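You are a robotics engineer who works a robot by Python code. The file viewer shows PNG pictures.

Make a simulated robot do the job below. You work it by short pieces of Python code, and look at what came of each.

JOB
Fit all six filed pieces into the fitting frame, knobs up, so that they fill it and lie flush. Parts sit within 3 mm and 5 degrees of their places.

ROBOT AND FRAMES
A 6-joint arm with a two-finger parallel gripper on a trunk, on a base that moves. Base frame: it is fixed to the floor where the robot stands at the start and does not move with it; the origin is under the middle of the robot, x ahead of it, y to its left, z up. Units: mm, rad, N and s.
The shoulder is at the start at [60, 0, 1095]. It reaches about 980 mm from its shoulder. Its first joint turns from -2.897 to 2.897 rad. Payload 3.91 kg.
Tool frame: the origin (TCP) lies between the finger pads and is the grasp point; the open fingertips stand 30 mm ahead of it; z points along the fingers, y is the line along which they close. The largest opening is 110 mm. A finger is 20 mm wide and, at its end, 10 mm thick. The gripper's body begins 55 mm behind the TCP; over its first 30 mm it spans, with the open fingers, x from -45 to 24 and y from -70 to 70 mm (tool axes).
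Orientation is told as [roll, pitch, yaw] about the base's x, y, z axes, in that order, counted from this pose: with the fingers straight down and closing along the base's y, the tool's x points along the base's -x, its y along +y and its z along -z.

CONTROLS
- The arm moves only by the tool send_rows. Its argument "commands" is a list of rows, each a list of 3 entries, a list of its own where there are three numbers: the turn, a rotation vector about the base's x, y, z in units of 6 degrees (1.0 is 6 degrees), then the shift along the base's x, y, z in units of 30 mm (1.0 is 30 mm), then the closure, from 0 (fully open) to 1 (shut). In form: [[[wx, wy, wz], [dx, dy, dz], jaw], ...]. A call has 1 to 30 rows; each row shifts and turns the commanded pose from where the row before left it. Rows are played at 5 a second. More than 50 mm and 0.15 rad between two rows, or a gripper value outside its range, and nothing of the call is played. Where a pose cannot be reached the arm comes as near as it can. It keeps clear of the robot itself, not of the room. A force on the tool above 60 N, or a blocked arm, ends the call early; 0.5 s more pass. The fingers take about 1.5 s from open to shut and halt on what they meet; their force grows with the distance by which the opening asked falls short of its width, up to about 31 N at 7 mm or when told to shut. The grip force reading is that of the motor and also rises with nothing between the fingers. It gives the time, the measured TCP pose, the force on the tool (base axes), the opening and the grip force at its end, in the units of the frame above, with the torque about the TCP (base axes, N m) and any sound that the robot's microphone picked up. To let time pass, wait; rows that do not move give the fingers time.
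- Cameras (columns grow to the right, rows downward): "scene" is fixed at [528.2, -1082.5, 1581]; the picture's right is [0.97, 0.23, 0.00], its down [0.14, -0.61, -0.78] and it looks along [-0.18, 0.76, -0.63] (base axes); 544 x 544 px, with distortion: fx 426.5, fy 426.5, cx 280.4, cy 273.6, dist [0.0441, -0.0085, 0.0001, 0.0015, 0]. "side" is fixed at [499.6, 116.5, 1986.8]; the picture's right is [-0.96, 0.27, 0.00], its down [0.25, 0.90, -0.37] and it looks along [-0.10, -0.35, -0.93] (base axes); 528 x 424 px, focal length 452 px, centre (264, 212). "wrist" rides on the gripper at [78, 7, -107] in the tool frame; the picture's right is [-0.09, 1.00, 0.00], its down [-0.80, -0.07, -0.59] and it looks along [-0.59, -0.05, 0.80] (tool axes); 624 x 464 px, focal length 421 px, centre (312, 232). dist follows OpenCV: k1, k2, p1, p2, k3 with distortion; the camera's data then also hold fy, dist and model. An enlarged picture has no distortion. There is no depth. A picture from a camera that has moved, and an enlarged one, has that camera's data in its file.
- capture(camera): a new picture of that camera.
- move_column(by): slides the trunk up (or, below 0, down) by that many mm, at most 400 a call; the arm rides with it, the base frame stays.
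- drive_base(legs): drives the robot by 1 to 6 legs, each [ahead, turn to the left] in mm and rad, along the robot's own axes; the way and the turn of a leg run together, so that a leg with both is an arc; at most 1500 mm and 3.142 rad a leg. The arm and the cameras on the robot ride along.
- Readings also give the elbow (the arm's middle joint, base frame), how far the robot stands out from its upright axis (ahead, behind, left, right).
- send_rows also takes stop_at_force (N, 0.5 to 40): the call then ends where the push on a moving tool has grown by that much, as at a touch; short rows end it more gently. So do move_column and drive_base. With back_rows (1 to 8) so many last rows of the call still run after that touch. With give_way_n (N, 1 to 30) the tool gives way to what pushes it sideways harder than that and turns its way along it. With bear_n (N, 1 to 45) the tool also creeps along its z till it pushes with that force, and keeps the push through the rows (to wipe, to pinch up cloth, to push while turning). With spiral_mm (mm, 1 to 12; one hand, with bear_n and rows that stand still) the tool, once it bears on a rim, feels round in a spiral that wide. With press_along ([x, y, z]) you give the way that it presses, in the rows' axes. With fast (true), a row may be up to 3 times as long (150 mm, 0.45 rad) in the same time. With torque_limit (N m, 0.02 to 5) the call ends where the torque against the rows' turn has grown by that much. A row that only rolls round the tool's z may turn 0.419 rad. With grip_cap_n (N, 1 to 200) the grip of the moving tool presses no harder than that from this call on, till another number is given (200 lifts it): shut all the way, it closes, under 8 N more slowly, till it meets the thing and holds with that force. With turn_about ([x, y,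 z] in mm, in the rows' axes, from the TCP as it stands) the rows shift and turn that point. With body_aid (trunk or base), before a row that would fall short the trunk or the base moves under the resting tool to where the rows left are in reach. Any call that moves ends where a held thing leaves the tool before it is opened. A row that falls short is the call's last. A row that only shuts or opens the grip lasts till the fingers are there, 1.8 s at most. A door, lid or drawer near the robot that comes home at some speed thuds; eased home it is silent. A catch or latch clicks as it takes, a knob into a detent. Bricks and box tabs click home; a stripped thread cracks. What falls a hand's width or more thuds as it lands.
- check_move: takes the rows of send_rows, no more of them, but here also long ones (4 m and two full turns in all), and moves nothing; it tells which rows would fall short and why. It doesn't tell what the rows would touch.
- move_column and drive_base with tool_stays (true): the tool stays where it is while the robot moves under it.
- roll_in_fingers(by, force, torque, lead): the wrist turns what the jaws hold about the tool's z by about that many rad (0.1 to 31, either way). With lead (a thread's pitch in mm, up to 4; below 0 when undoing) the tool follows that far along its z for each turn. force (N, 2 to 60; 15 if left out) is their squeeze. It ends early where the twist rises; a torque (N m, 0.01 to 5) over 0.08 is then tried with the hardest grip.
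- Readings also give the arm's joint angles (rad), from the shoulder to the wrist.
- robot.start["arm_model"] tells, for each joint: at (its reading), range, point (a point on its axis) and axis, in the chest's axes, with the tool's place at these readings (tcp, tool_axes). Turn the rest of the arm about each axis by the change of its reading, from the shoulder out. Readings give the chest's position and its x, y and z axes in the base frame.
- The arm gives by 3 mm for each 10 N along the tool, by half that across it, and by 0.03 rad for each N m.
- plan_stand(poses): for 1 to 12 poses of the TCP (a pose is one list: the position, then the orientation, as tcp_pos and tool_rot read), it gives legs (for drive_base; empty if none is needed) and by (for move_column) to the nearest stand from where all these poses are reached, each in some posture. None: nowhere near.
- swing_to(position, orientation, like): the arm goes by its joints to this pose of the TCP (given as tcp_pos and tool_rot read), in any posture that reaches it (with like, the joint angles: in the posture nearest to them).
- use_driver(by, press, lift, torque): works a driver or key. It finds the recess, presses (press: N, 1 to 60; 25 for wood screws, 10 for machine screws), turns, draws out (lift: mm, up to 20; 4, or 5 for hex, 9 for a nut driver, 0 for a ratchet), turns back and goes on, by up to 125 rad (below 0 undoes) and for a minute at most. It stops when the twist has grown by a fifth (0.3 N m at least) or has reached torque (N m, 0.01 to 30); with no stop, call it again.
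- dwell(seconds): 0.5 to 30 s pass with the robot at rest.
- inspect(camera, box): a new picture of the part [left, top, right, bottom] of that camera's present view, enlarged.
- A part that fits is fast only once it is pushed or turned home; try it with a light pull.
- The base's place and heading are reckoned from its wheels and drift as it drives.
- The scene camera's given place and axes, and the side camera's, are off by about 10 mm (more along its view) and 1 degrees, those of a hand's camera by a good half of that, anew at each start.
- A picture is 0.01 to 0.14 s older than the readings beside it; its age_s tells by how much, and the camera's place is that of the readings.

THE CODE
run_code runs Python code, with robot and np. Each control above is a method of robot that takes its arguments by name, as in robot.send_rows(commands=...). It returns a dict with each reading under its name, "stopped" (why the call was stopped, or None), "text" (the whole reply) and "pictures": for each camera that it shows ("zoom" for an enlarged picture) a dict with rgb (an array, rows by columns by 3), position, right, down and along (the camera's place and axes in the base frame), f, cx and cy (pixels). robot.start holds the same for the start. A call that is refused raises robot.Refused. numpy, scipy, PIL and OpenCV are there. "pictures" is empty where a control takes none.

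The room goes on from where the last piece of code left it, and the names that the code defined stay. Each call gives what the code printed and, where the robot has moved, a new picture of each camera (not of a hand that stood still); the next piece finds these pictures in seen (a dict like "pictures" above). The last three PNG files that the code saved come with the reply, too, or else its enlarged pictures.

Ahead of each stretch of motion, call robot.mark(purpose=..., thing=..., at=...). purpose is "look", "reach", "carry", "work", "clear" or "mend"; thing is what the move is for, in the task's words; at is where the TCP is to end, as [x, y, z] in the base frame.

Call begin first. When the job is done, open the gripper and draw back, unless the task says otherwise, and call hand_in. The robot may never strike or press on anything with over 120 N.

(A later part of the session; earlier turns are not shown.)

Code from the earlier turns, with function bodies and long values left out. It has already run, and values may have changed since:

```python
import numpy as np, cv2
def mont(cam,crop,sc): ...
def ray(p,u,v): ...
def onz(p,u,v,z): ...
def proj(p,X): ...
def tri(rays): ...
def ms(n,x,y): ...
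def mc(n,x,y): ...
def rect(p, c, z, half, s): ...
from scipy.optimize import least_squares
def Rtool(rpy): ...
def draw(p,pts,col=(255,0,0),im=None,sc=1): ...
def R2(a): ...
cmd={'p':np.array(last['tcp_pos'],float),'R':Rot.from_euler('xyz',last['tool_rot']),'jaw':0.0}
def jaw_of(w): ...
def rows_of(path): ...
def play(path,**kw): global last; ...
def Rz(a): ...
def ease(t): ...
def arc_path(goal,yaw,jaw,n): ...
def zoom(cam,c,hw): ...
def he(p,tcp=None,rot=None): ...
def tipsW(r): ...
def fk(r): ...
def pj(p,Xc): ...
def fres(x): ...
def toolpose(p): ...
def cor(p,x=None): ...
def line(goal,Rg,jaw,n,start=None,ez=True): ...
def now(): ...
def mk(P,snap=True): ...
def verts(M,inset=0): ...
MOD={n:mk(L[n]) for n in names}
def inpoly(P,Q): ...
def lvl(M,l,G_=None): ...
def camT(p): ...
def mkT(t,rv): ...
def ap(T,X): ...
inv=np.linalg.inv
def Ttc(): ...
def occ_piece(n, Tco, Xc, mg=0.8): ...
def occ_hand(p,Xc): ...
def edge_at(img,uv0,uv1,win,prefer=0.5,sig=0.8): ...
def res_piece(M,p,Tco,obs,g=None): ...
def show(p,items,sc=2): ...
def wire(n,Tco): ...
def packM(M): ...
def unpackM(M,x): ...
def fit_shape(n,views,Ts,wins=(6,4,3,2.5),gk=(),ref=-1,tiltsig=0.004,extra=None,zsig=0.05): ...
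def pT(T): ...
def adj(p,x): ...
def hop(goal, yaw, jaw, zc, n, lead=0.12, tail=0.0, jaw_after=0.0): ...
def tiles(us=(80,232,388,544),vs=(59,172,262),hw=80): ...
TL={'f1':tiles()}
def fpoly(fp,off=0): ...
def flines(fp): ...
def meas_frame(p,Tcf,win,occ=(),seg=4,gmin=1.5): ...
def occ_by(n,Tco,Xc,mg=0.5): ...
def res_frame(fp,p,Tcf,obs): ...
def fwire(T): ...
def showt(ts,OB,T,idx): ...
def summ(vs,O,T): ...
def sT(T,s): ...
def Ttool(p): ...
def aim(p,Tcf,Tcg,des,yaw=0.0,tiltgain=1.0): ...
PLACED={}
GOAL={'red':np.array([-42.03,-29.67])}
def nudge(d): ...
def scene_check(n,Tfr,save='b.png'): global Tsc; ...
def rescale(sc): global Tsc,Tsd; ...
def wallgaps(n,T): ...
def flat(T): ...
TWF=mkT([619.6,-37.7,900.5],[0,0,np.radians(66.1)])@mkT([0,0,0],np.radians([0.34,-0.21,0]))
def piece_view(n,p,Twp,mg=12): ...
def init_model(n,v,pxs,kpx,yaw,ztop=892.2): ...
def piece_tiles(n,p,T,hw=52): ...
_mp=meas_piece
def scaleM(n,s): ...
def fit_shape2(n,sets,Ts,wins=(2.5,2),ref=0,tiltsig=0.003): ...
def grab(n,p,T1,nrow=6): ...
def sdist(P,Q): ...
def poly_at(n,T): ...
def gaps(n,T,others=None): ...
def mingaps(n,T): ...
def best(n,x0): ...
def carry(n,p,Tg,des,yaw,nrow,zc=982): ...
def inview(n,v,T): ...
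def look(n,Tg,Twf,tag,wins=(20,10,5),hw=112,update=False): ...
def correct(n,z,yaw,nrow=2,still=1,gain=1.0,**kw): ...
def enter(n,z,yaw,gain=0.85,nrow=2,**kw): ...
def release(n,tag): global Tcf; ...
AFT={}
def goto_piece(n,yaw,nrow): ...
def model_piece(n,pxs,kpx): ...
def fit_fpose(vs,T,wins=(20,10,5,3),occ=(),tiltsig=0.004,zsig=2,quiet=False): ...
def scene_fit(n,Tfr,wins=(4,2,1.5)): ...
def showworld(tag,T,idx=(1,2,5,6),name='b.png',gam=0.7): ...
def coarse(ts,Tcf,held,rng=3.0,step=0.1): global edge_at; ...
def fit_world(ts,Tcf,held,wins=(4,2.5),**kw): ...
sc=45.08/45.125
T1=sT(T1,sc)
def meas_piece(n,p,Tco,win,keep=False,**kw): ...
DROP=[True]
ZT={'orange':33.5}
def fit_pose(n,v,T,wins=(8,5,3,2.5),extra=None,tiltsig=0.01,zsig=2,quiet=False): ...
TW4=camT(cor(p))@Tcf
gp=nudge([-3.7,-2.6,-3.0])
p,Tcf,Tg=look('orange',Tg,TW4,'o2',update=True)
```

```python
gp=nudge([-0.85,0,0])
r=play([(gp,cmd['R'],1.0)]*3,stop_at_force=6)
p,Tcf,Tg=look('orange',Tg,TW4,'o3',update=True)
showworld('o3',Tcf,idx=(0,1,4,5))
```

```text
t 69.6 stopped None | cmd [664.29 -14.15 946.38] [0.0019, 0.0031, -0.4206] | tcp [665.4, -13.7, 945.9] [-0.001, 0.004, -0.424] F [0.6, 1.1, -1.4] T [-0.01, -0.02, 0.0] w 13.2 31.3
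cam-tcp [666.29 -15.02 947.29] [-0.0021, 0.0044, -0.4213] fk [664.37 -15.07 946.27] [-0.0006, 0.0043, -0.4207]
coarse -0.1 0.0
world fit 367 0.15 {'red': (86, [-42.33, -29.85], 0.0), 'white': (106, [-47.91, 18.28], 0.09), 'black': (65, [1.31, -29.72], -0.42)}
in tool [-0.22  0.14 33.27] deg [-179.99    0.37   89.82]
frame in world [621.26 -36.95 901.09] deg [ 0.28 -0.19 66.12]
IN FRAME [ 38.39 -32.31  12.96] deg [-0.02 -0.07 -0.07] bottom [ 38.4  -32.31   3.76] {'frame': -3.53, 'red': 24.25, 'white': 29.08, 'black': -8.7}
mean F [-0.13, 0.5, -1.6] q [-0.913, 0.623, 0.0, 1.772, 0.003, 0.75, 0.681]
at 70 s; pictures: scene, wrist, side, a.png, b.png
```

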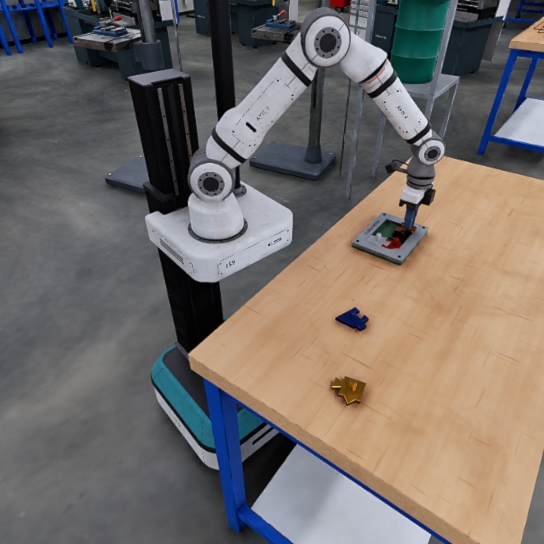

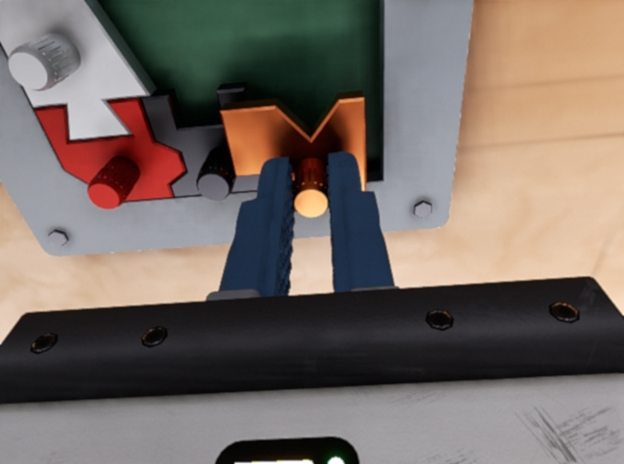

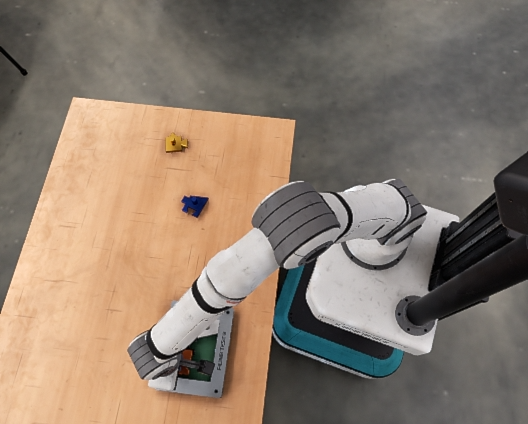

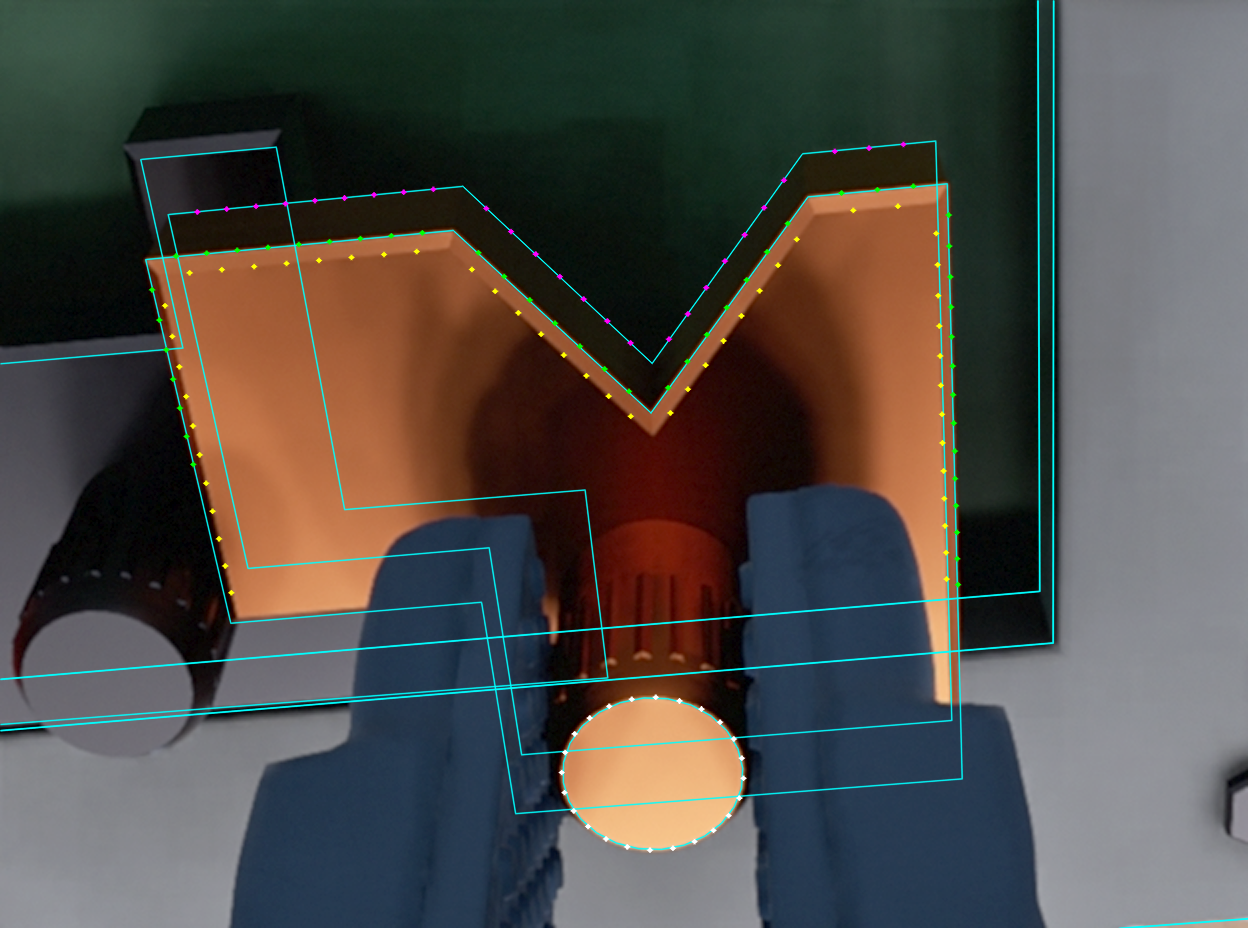

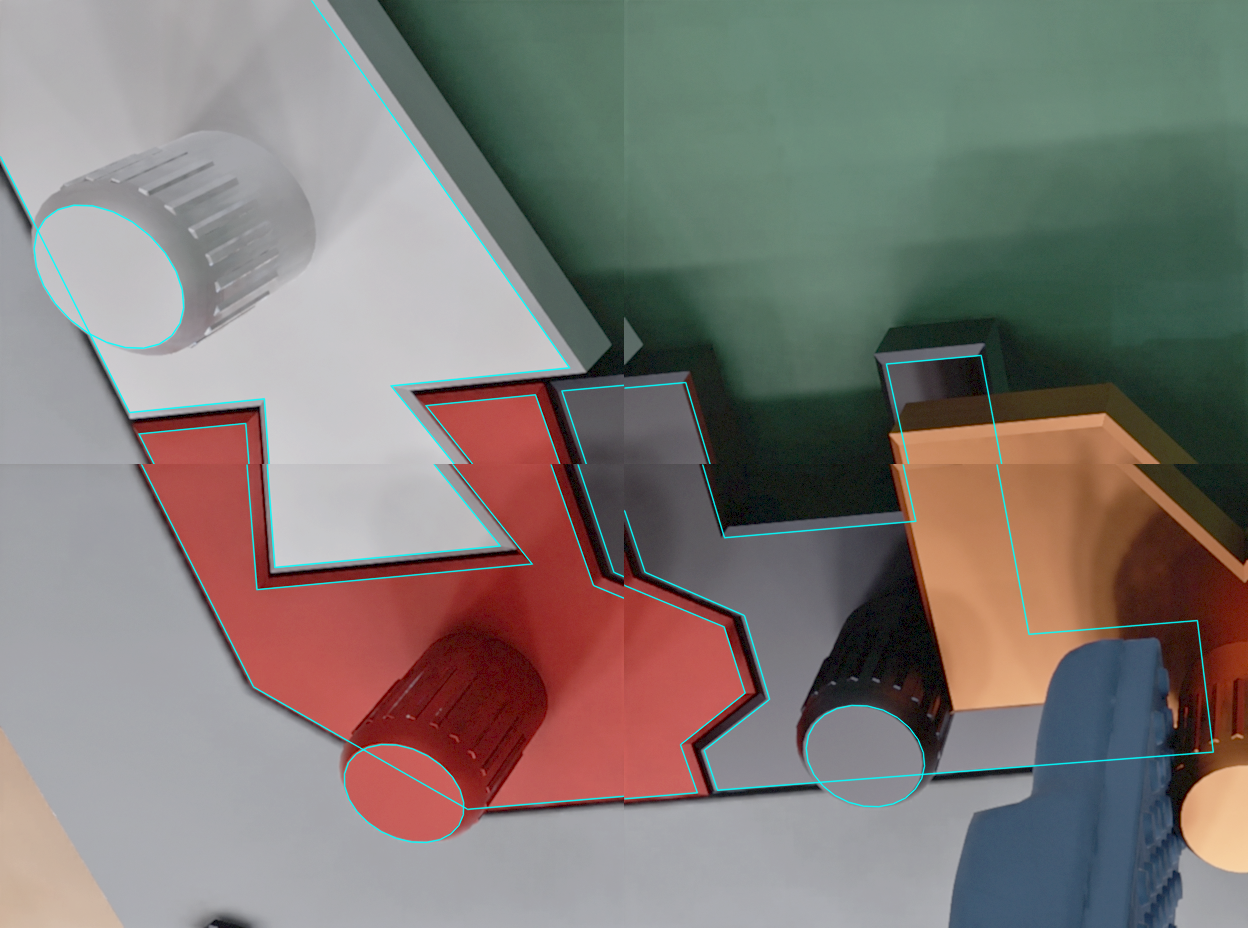

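```python
PLACED['black']=mkT([0.85,-29.72,0.1],[0,0,np.radians(-0.15)])
Tcf,_,_,_=fit_world(TL['o3'],Tcf,[('orange',Tg)],update=True)
showworld('o3',Tcf,idx=(0,1,4,5));print(mingaps('black',PLACED['black']))
for u in (46.1,46.3,46.5,46.7): print(u,mingaps('orange',mkT([u,-27.5,0],[0,0,0])))
```

```text
coarse 0.1 0.0
world fit 380 0.15 {'red': (78, [-42.36, -29.8], -0.02), 'white': (106, [-47.94, 18.34], 0.09), 'black': (85, [0.93, -29.66], -0.3)}
{'frame': -0.01, 'red': 0.35, 'white': 0.58}
46.1 {'frame': 0.73, 'red': 31.97, 'white': 36.45, 'black': -0.18}
46.3 {'frame': 0.53, 'red': 32.17, 'white': 36.65, 'black': 0.02}
46.5 {'frame': 0.33, 'red': 32.37, 'white': 36.85, 'black': 0.22}
46.7 {'frame': 0.13, 'red': 32.57, 'white': 37.05, 'black': 0.42}
at 70 s; pictures: b.png
```

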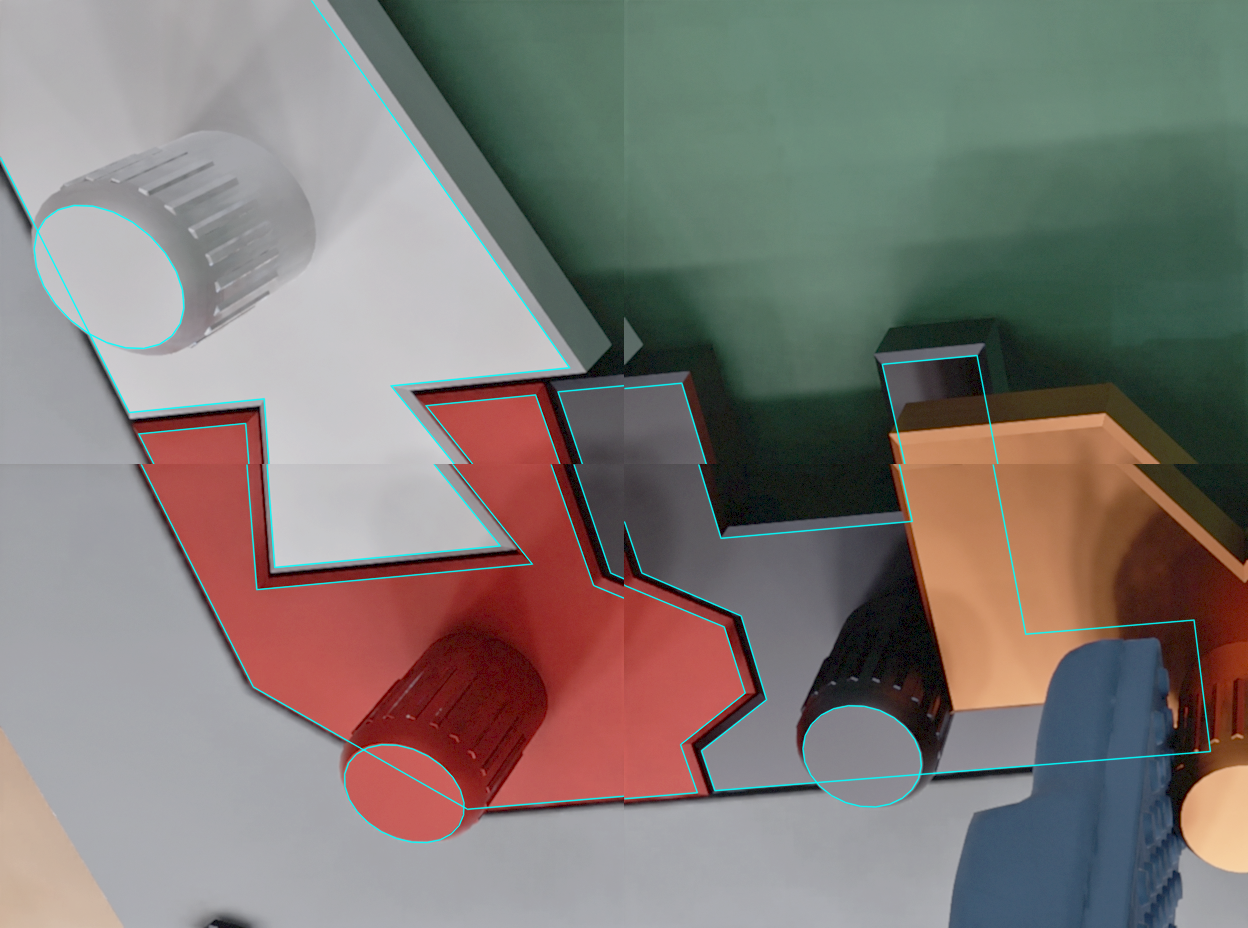

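```python
GOAL['orange']=np.array([46.57,-27.2])
robot.mark(purpose='carry',thing='orange filed piece',at=[664.5,-6.5,933.5])
r=correct('orange',10.5,np.radians(-0.1),nrow=3,still=2)
p,Tcf,Tg=look('orange',Tg,TW4,'o4',update=True);scene_fit('orange',inv(Tcf)@Tg)
```

```text
delta [ 8.2   5.04 -2.54] -0.04
t 70.7 stopped None | cmd [663.01  -4.61 943.84] [0.0019, 0.0031, -0.4213] | tcp [663.8, -4.8, 942.8] [-0.001, 0.006, -0.424] F [-0.4, 0.0, -2.7] T [-0.01, -0.02, 0.02] w 13.2 30.6
cam-tcp [663.02  -4.83 941.84] [-0.0019, 0.0037, -0.4227] fk [662.35  -4.99 943.06] [-0.0005, 0.0043, -0.4207]
coarse 0.1 0.0
world fit 379 0.18 {'red': (98, [-42.32, -29.86], 0.01), 'white': (95, [-47.93, 18.26], 0.13), 'black': (89, [1.0, -29.69], -0.22)}
in tool [-0.25  0.14 33.36] deg [-179.94    0.42   89.8 ]
frame in world [620.29 -36.7  898.65] deg [ 0.29 -0.21 65.98]
IN FRAME [ 46.62 -26.13   9.79] deg [-0.01 -0.1  -0.  ] bottom [ 46.64 -26.14   0.59] {'frame': 0.19, 'red': 32.48, 'white': 36.96, 'black': 0.32}
mean F [-0.05, 0.26, -1.74] q [-0.932, 0.63, 0.0, 1.77, 0.003, 0.745, 0.7]
scene fit 35 0.09 [ 46.34 -26.17   9.79] diff [-0.28 -0.03]
at 71 s; pictures: scene, wrist, side, a.png
```

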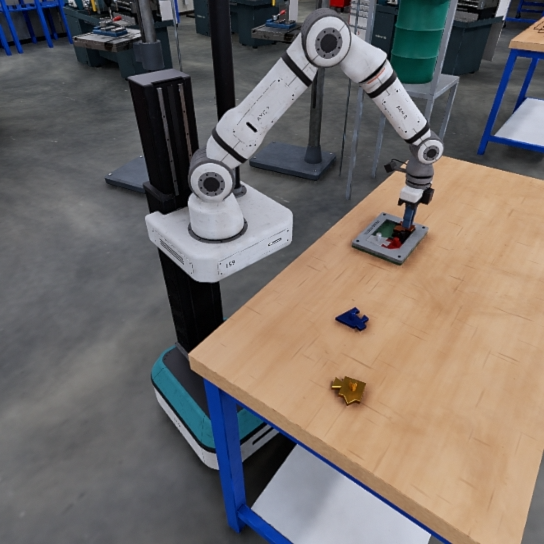

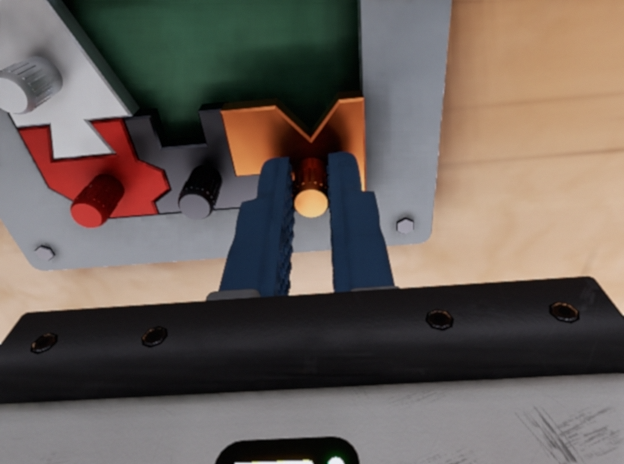

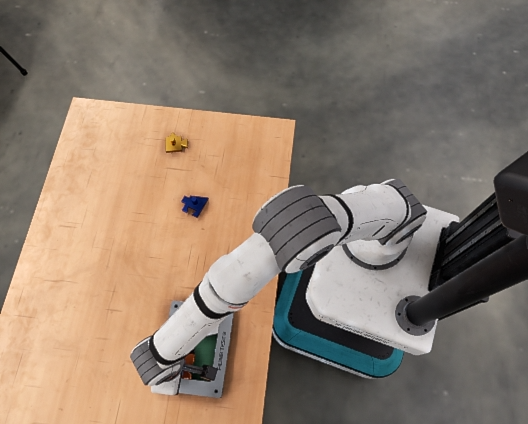

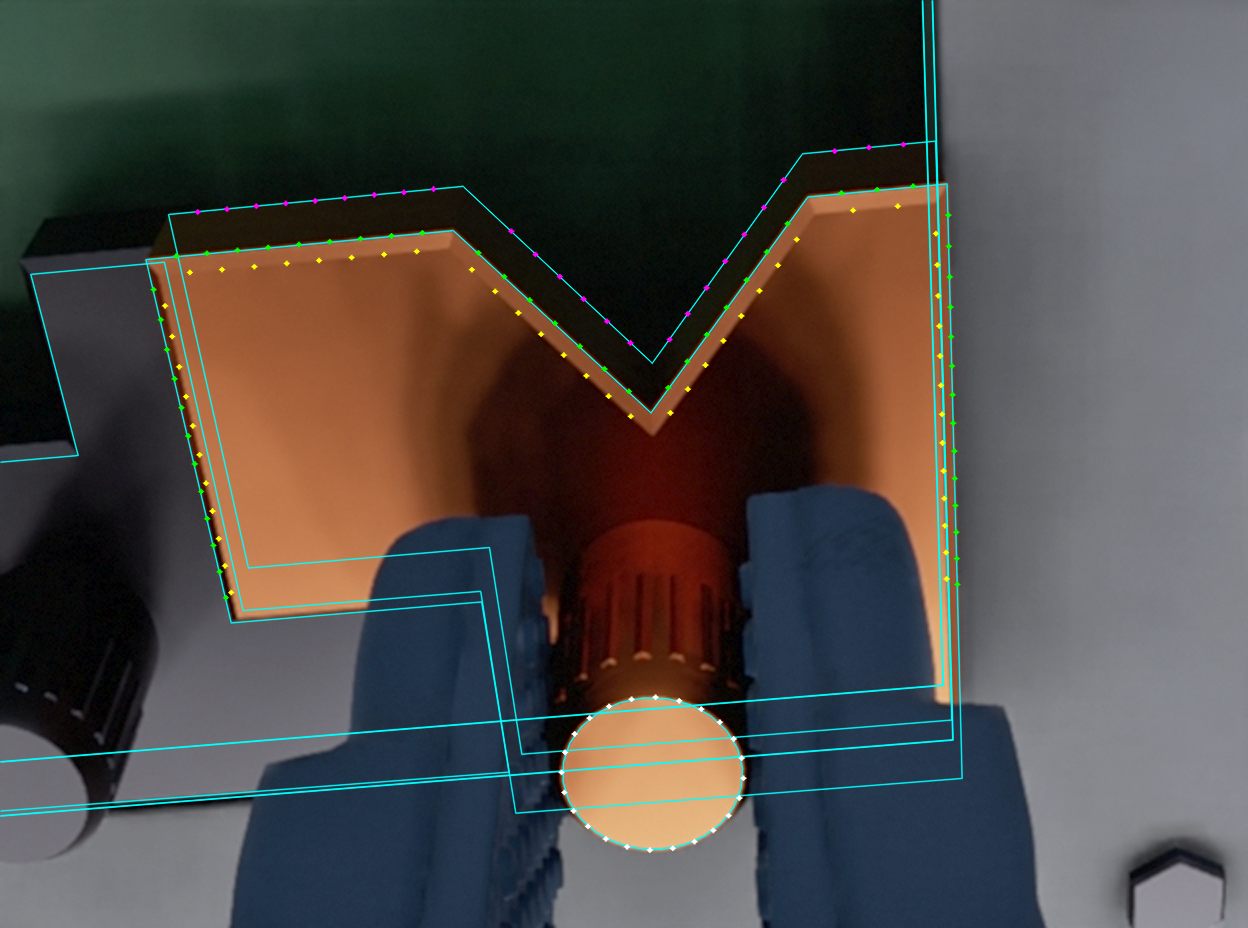

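```python
r=play([(nudge(d),cmd['R'],1.0) for d in ([0,0,-1.5],[0,0,-3.2],[0,-1.0,-5.6],[0,-2.0,-8.0])],stop_at_force=8)
p,Tcf,Tg=look('orange',Tg,TW4,'o5',update=True)
```

```text
t 71.9 stopped None | cmd [664.8   -5.38 935.83] [0.0019, 0.0031, -0.4213] | tcp [666.3, -5.0, 935.4] [-0.002, 0.006, -0.422] F [-1.0, -1.5, -2.0] T [-0.02, -0.02, -0.01] w 13.2 30.1
cam-tcp [666.06  -5.08 936.75] [-0.0013, 0.0048, -0.4221] fk [665.14  -6.06 935.23] [-0.001, 0.0051, -0.4217]
coarse -0.1 0.0
world fit 386 0.16 {'red': (96, [-42.33, -29.93], 0.01), 'white': (96, [-47.94, 18.2], 0.13), 'black': (102, [1.01, -29.76], -0.21)}
in tool [-0.23  0.13 33.28] deg [-180.      0.36   89.81]
frame in world [620.79 -36.12 901.15] deg [ 0.26 -0.28 66.01]
IN FRAME [ 46.85 -28.79   2.22] deg [ 0.01 -0.01 -0.02] bottom [ 46.85 -28.79  -6.98] {'frame': -0.03, 'red': 32.69, 'white': 37.19, 'black': 0.35}
mean F None q [-0.929, 0.648, 0.0, 1.763, 0.003, 0.735, 0.698]
at 72 s; pictures: scene, wrist, side, a.png
```

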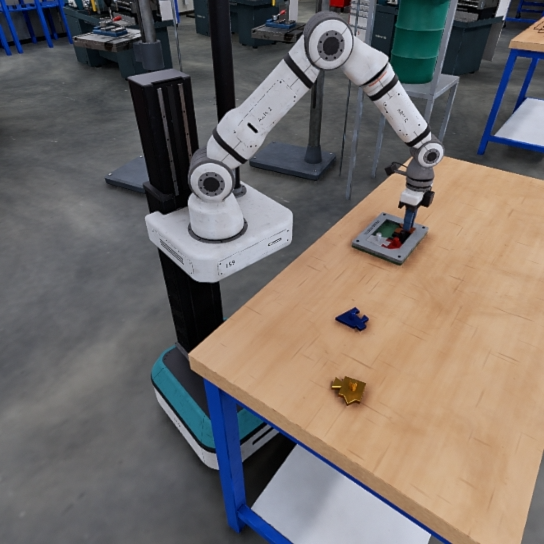

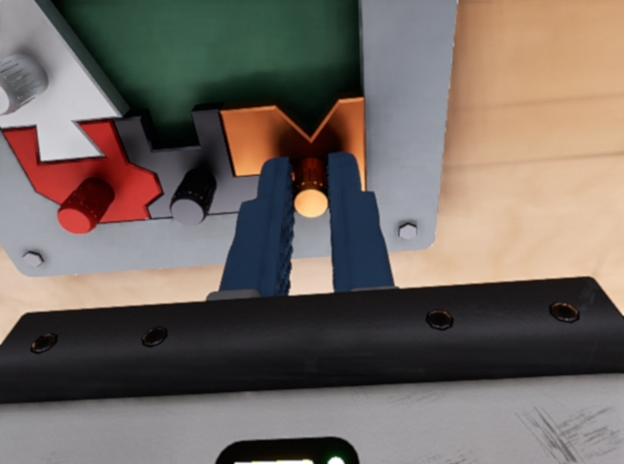

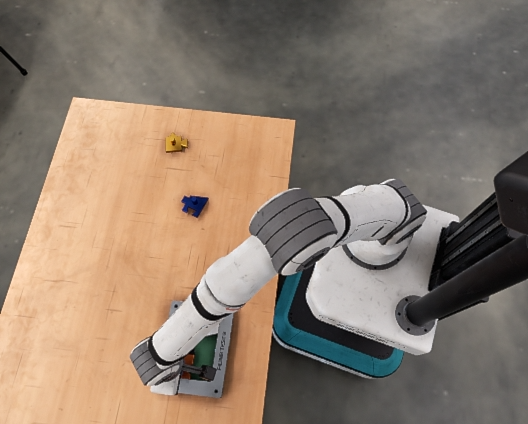

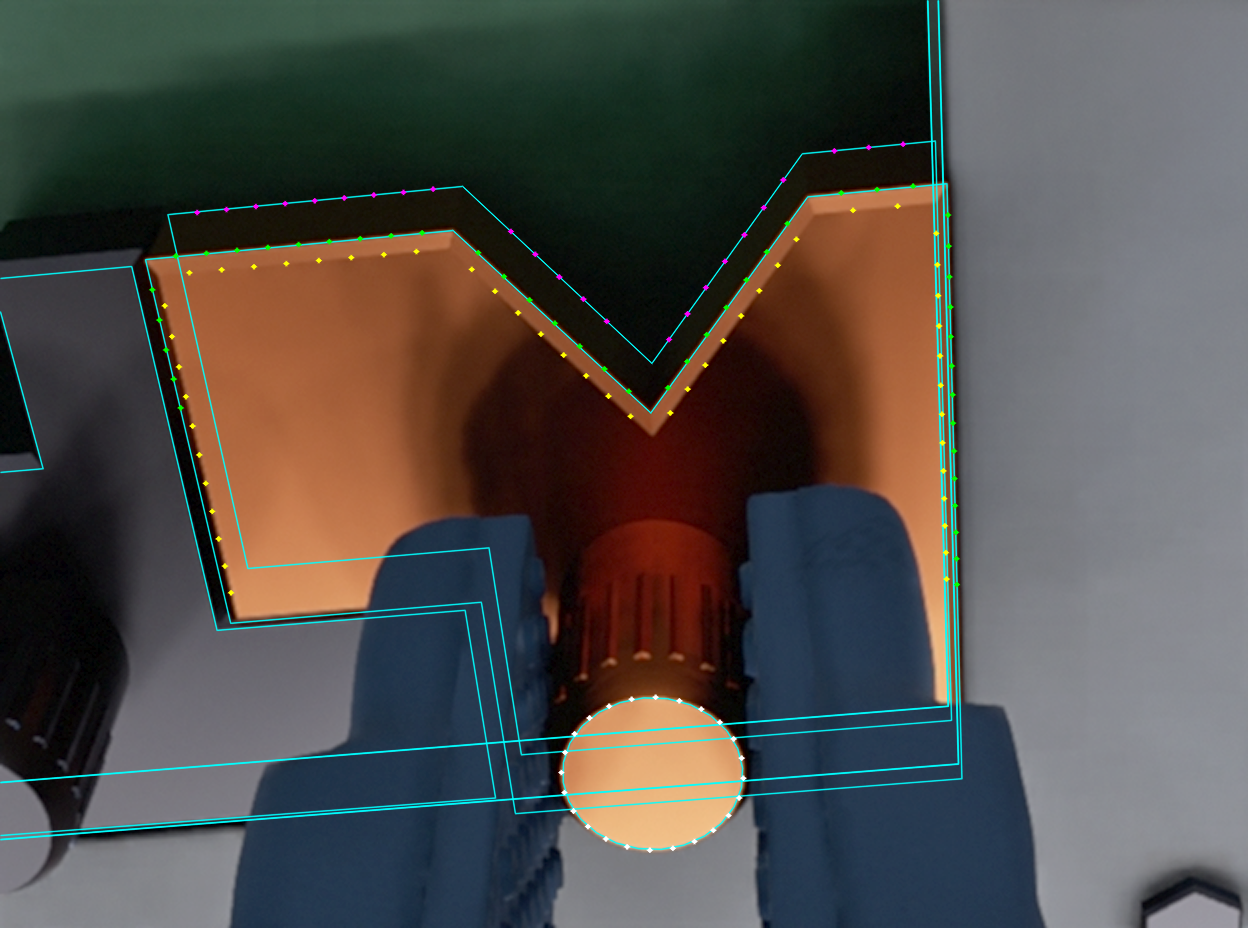

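```python
gp=nudge([-0.3,0,-2.7])
r=play([(gp,cmd['R'],1.0)]*3,stop_at_force=10)
p,Tcf,Tg=look('orange',Tg,TW4,'o6',update=True)
```

```text
t 72.7 stopped None | cmd [664.67  -5.64 933.12] [0.0019, 0.0031, -0.4213] | tcp [664.4, -5.6, 934.4] [-0.002, 0.004, -0.422] F [-1.9, -0.1, -0.1] T [-0.01, -0.02, -0.05] w 13.2 31.2
cam-tcp [664.38  -5.33 933.73] [-0.0043, 0.0041, -0.4225] fk [664.74  -6.12 933.07] [-0.0017, 0.0044, -0.421]
coarse -0.1 0.1
world fit 411 0.16 {'red': (94, [-42.34, -29.9], 0.02), 'white': (92, [-47.95, 18.24], 0.15), 'black': (124, [0.98, -29.71], -0.2)}
in tool [-0.24  0.13 33.31] deg [-179.98    0.36   89.81]
frame in world [619.09 -36.45 900.25] deg [ 0.3  -0.08 65.97]
IN FRAME [ 46.86 -28.79   0.25] deg [-0.04 -0.04  0.02] bottom [ 46.86 -28.79  -8.95] {'frame': -0.04, 'red': 32.72, 'white': 37.2, 'black': 0.28}
mean F [-0.67, -0.44, -1.21] q [-0.929, 0.651, 0.0, 1.765, 0.002, 0.73, 0.698]
at 73 s; pictures: scene, wrist, side, a.png
```

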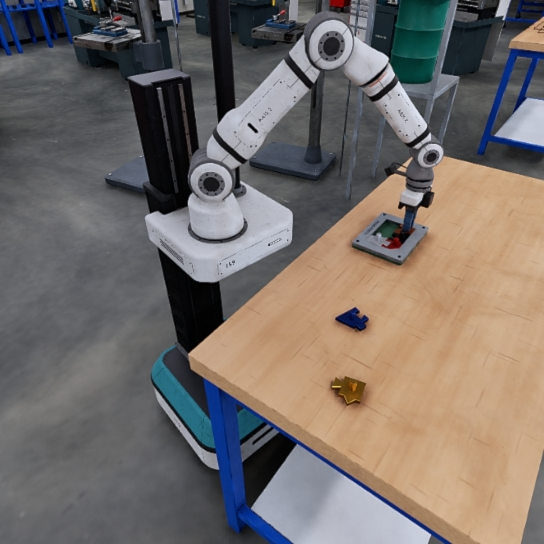

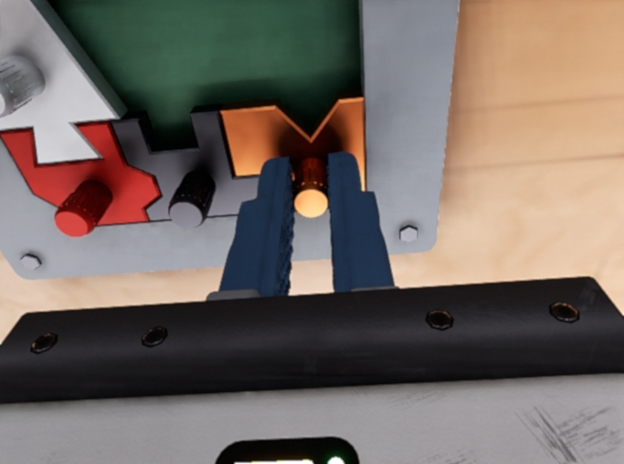

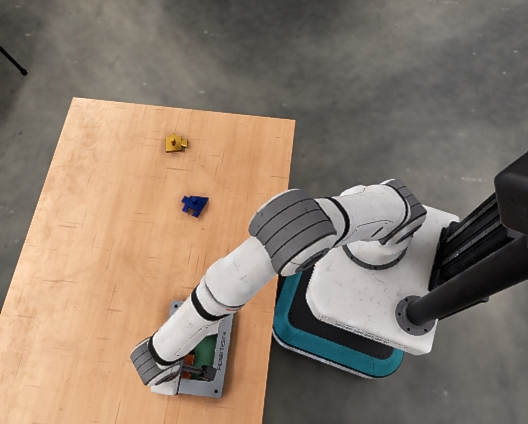

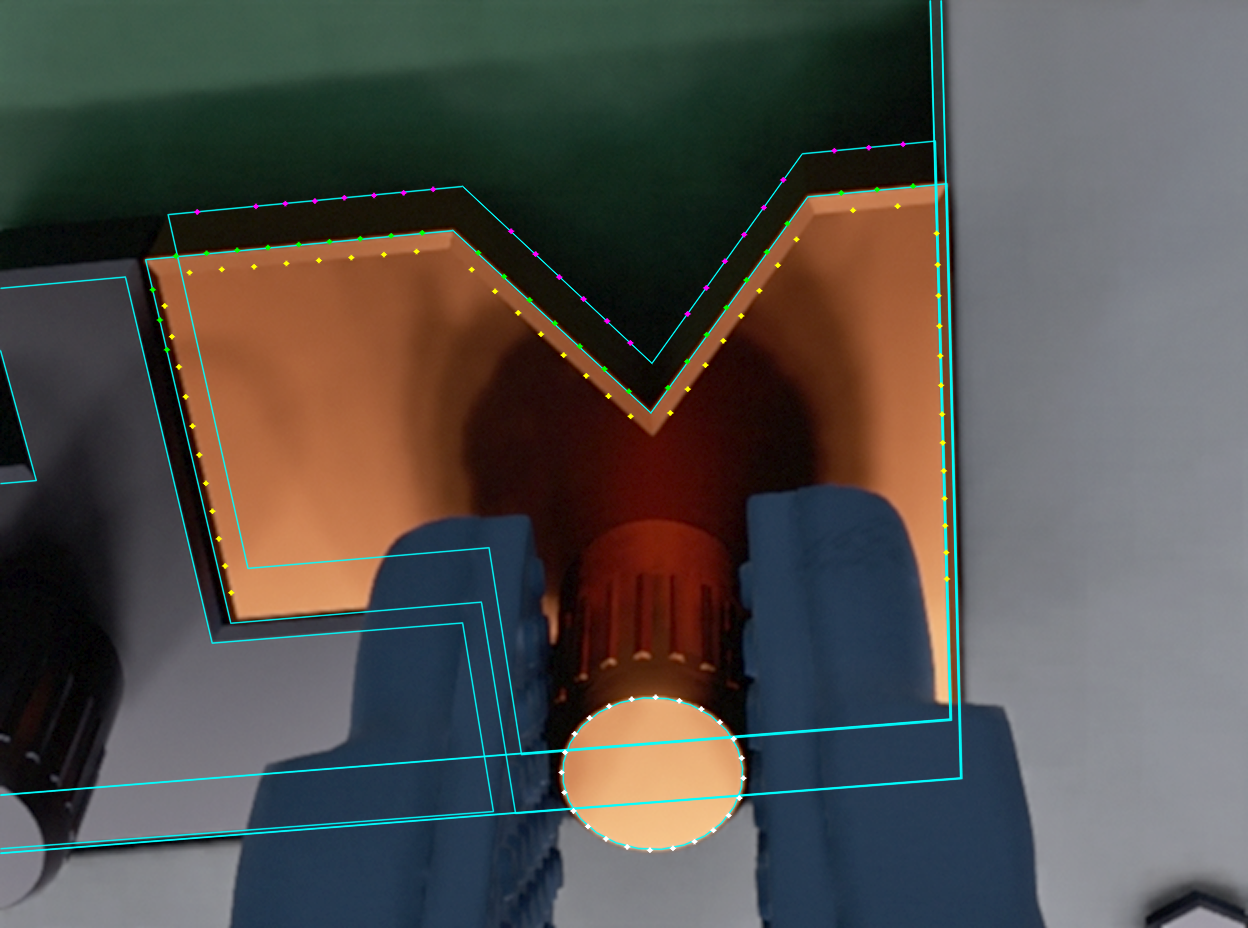

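```python
release('orange','o7')
p,T1=goto_piece('blue',np.radians(-43.5),15)
showworld('o7',AFT['o7'])
```

```text
t 74.4 stopped None | cmd [664.67  -5.64 969.12] [0.0019, 0.0031, -0.4213] | tcp [665.4, -4.5, 968.9] [-0.002, 0.004, -0.422] F [0.3, -0.2, -0.3] T [0.04, 0.01, 0.02] w 27.1 0.0
cam-tcp [665.31  -6.81 968.1 ] [-0.0034, 0.0043, -0.4222] fk [665.46  -5.93 968.17] [-0.001, 0.0038, -0.4209]
coarse -0.1 0.0
world fit 538 0.15 {'red': (70, [-42.39, -29.82], -0.07), 'white': (104, [-47.92, 18.32], 0.04), 'black': (112, [0.89, -29.72], -0.32), 'orange': (128, [46.76, -28.88], -0.13)}
[619.63 -37.7  900.4 ] deg [ 0.29 -0.1  66.1 ]
every row is in reach
t 77.9 stopped None | cmd [ 533.65 -391.36  985.  ] [0.0, 0.0, -0.7592] | tcp [533.6, -390.8, 984.3] [0.0, -0.004, -0.756] F [0.6, 0.3, -0.2] T [0.02, 0.0, -0.01] w 44.2 0.0
cam-tcp [ 532.27 -390.22  983.92] [-0.0042, -0.0036, -0.7569] fk [ 532.44 -391.38  984.05] [-0.0022, -0.0041, -0.7576]
at 78 s; pictures: scene, wrist, side, a.png, b.png
```

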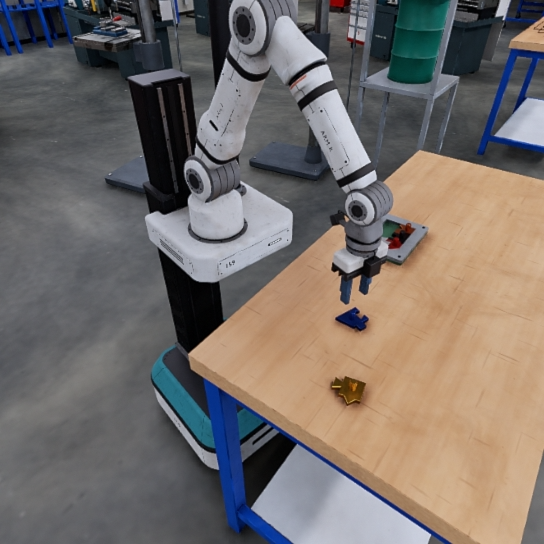

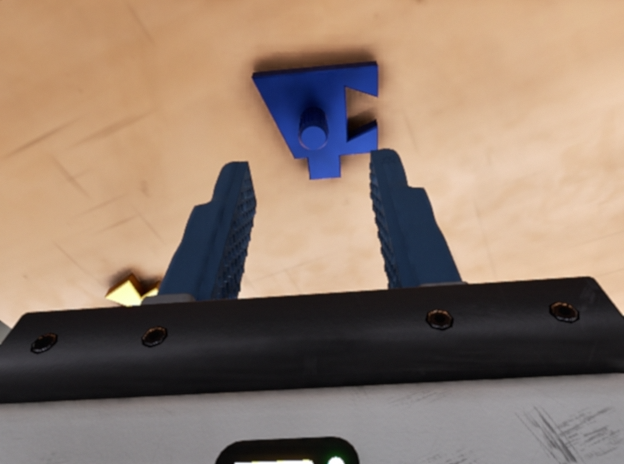

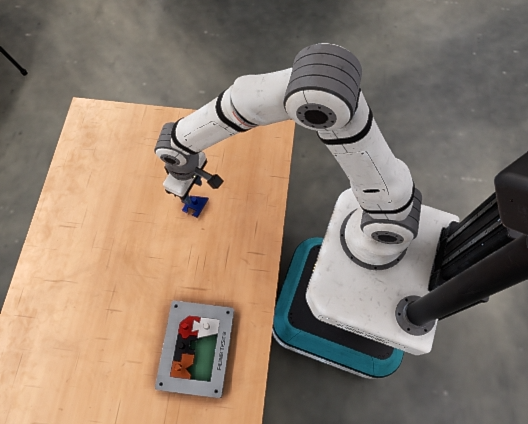

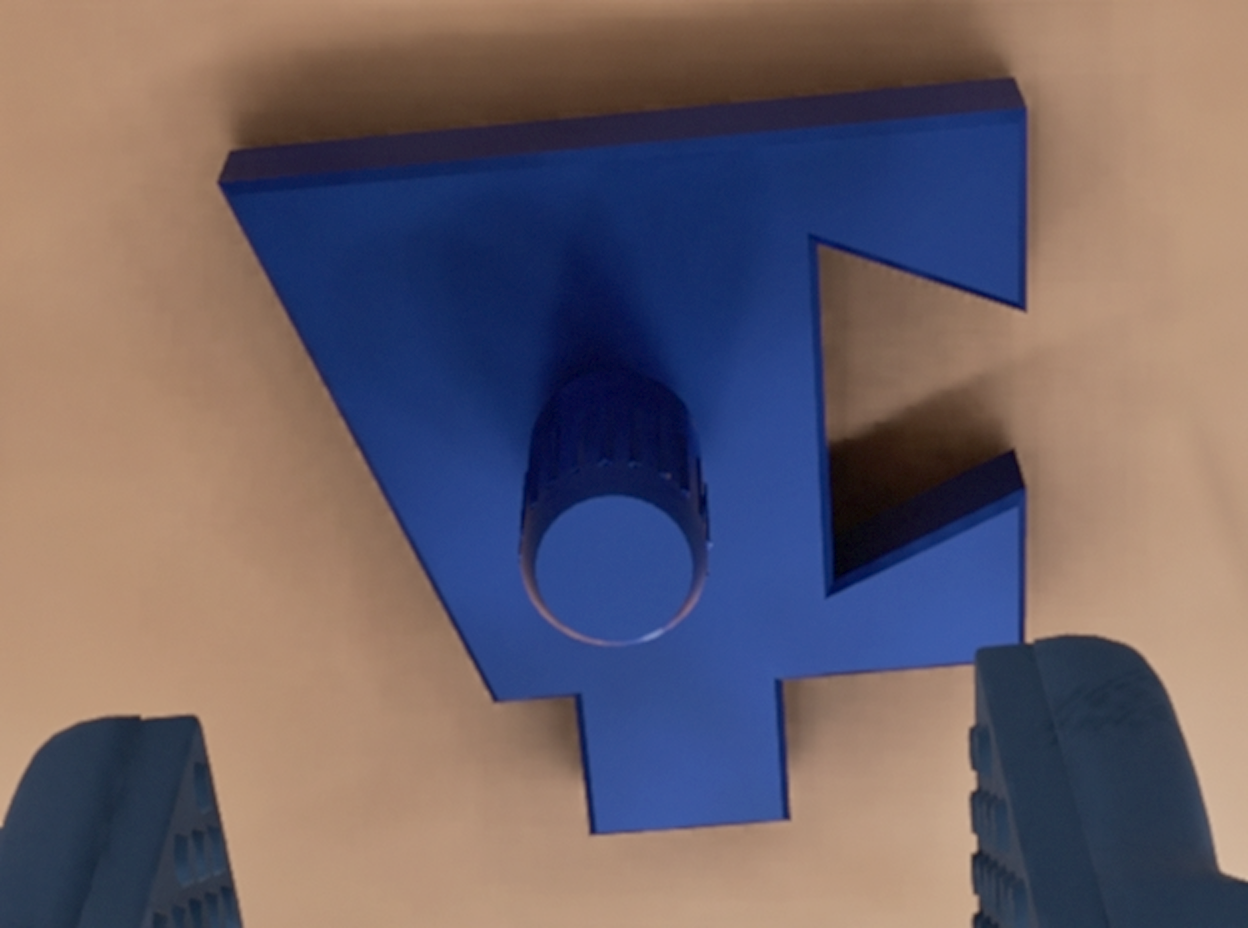

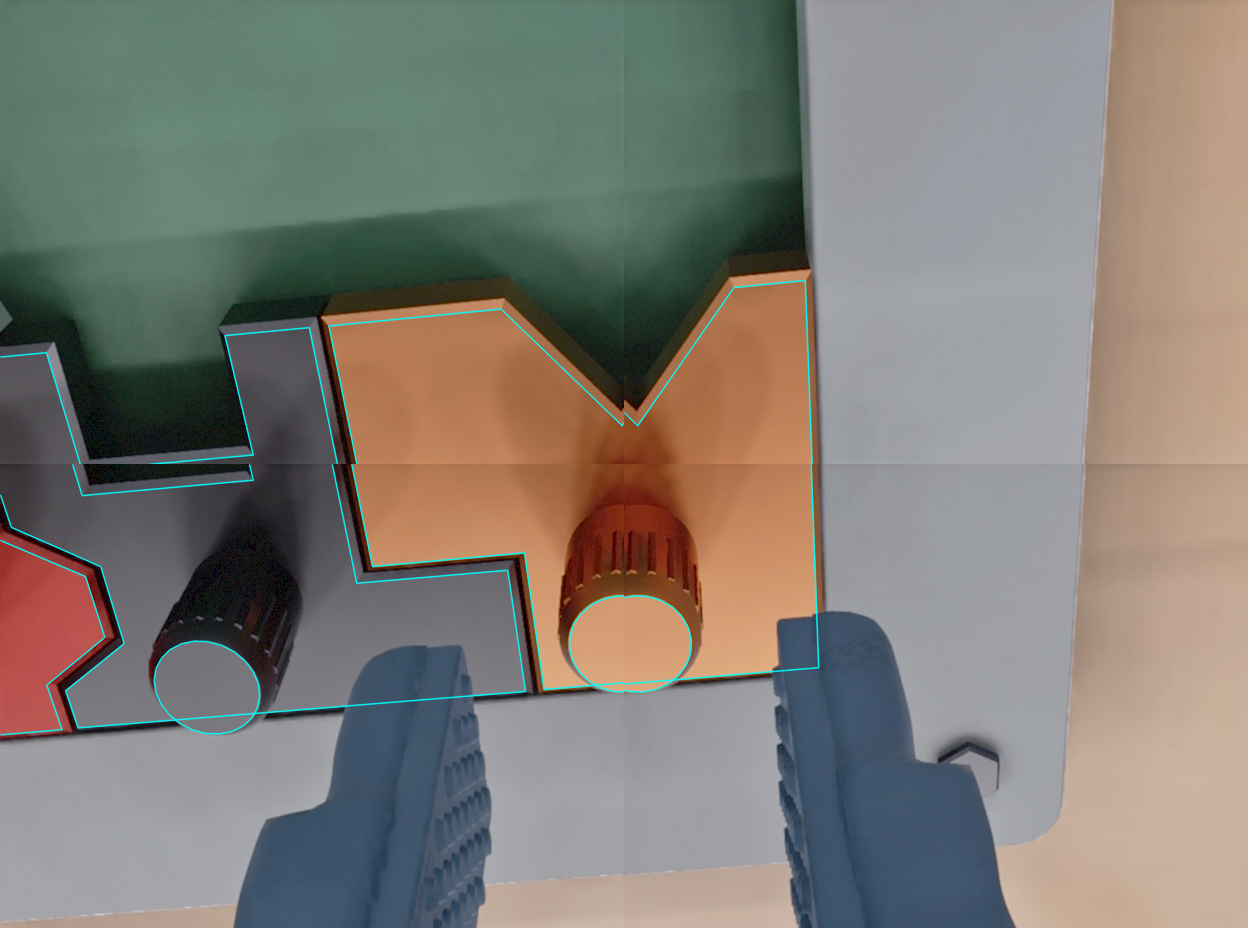

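```python
DROP[0]=False
T1,P=model_piece('blue',[(218,183),(1027,106),(1026,312),(818,244),(834,579),(1026,486),(1026,661),(783,681),(790,820),(589,835),(575,698),(494,703)],(614,568))
print(np.unique(P[:,1].round(2)))
```

```text
blue [(230, 0.07)] {'h': 9.2, 'cw': 0.808, 'ch': 0.85, 'kr': 7.5, 'kt': 5.732, 'kh': 21.566}
blue 473 0.09571271974330031
[[-12.48  -5.61  -5.61  12.2   12.2   32.66  32.66  16.8   16.8   32.69  32.69 -28.22]
 [-21.28 -21.28 -34.89 -34.89 -21.27 -21.27  -5.82 -12.59  15.13   8.34  23.78  23.78]] [ -90.    180.    -90.     -0.    -90.      0.    113.12    0.   -113.15   -0.     90.   -160.75] [ 533.92 -390.89  892.13] deg [ 0.15 -0.42 46.53]
[-34.89 -21.28 -21.27 -12.59  -5.82   8.34  15.13  23.78]
at 78 s; pictures: a.png
```

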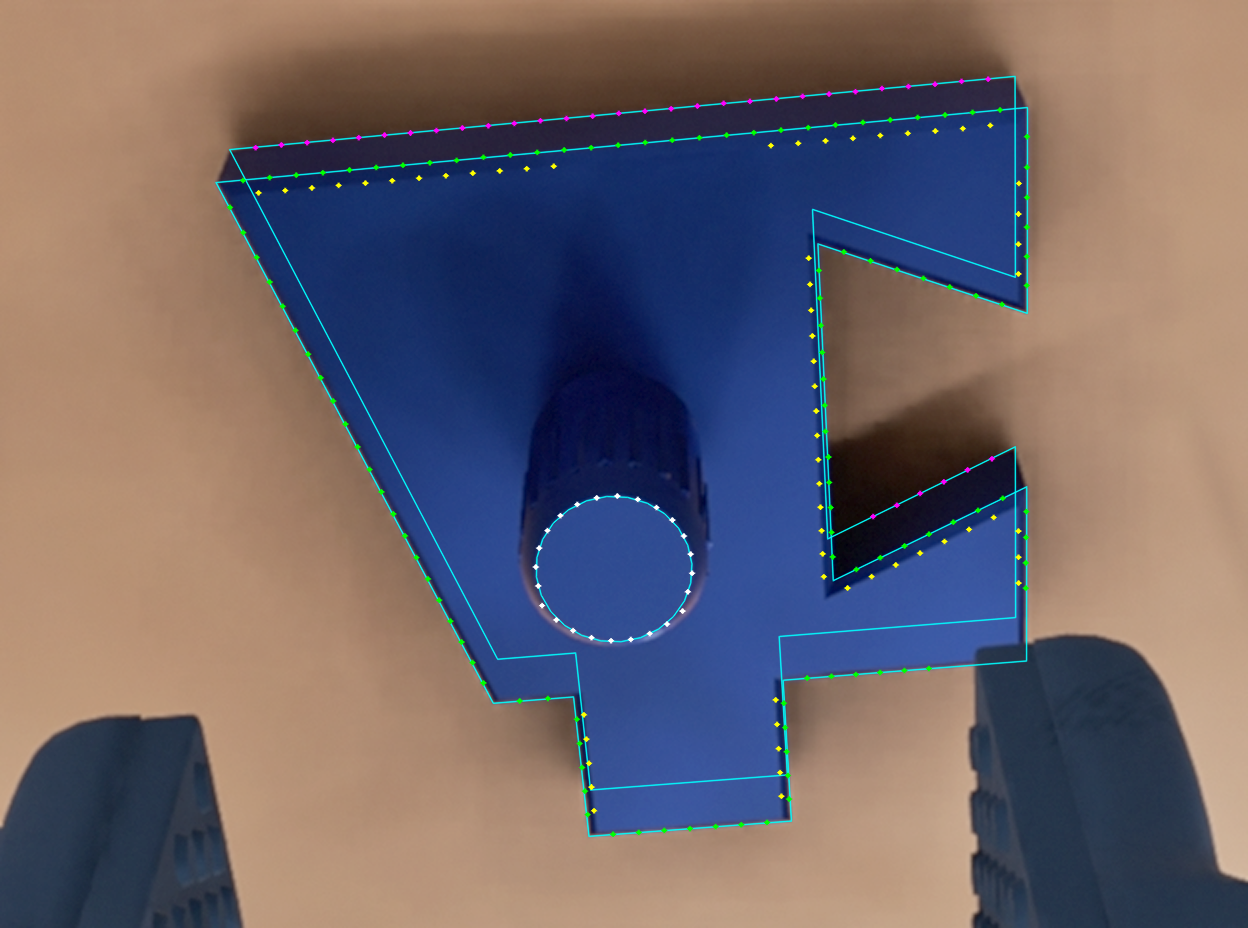

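```python
GOAL['blue'],gy=best('blue',[-7.8,21.3])
p,Tg=grab('blue',p,T1)
DROP[0]=True
```

```text
best blue [-7.74 21.33] -0.21 {'frame': 0.38, 'red': 5.01, 'white': 0.45, 'black': 0.33, 'orange': 0.49}
piece in world [ 533.92 -390.89  892.13] deg [ 0.15 -0.42 46.53] in tool [-1.33  1.03 91.79] deg [-179.64    0.66   90.1 ]
t 80.2 stopped None | cmd [ 535.3  -392.02  926.21] [0.0, 0.0, -0.7592] | tcp [535.3, -391.8, 926.1] [-0.002, -0.004, -0.756] F [-1.0, 0.1, 0.9] T [0.0, 0.02, -0.01] w 13.1 30.9
cam-tcp [ 535.48 -391.58  926.71] [-0.0046, -0.0035, -0.7575] fk [ 533.98 -392.38  925.74] [-0.0031, -0.0023, -0.7576]
blue n 150 med 0.14
in tool [ 0.19  0.23 34.49] deg [-179.73    0.65   90.09] world [ 535.48 -391.48  892.22] deg [ 0.07 -0.38 46.51]
at 80 s; pictures: scene, wrist, side, a.png
```

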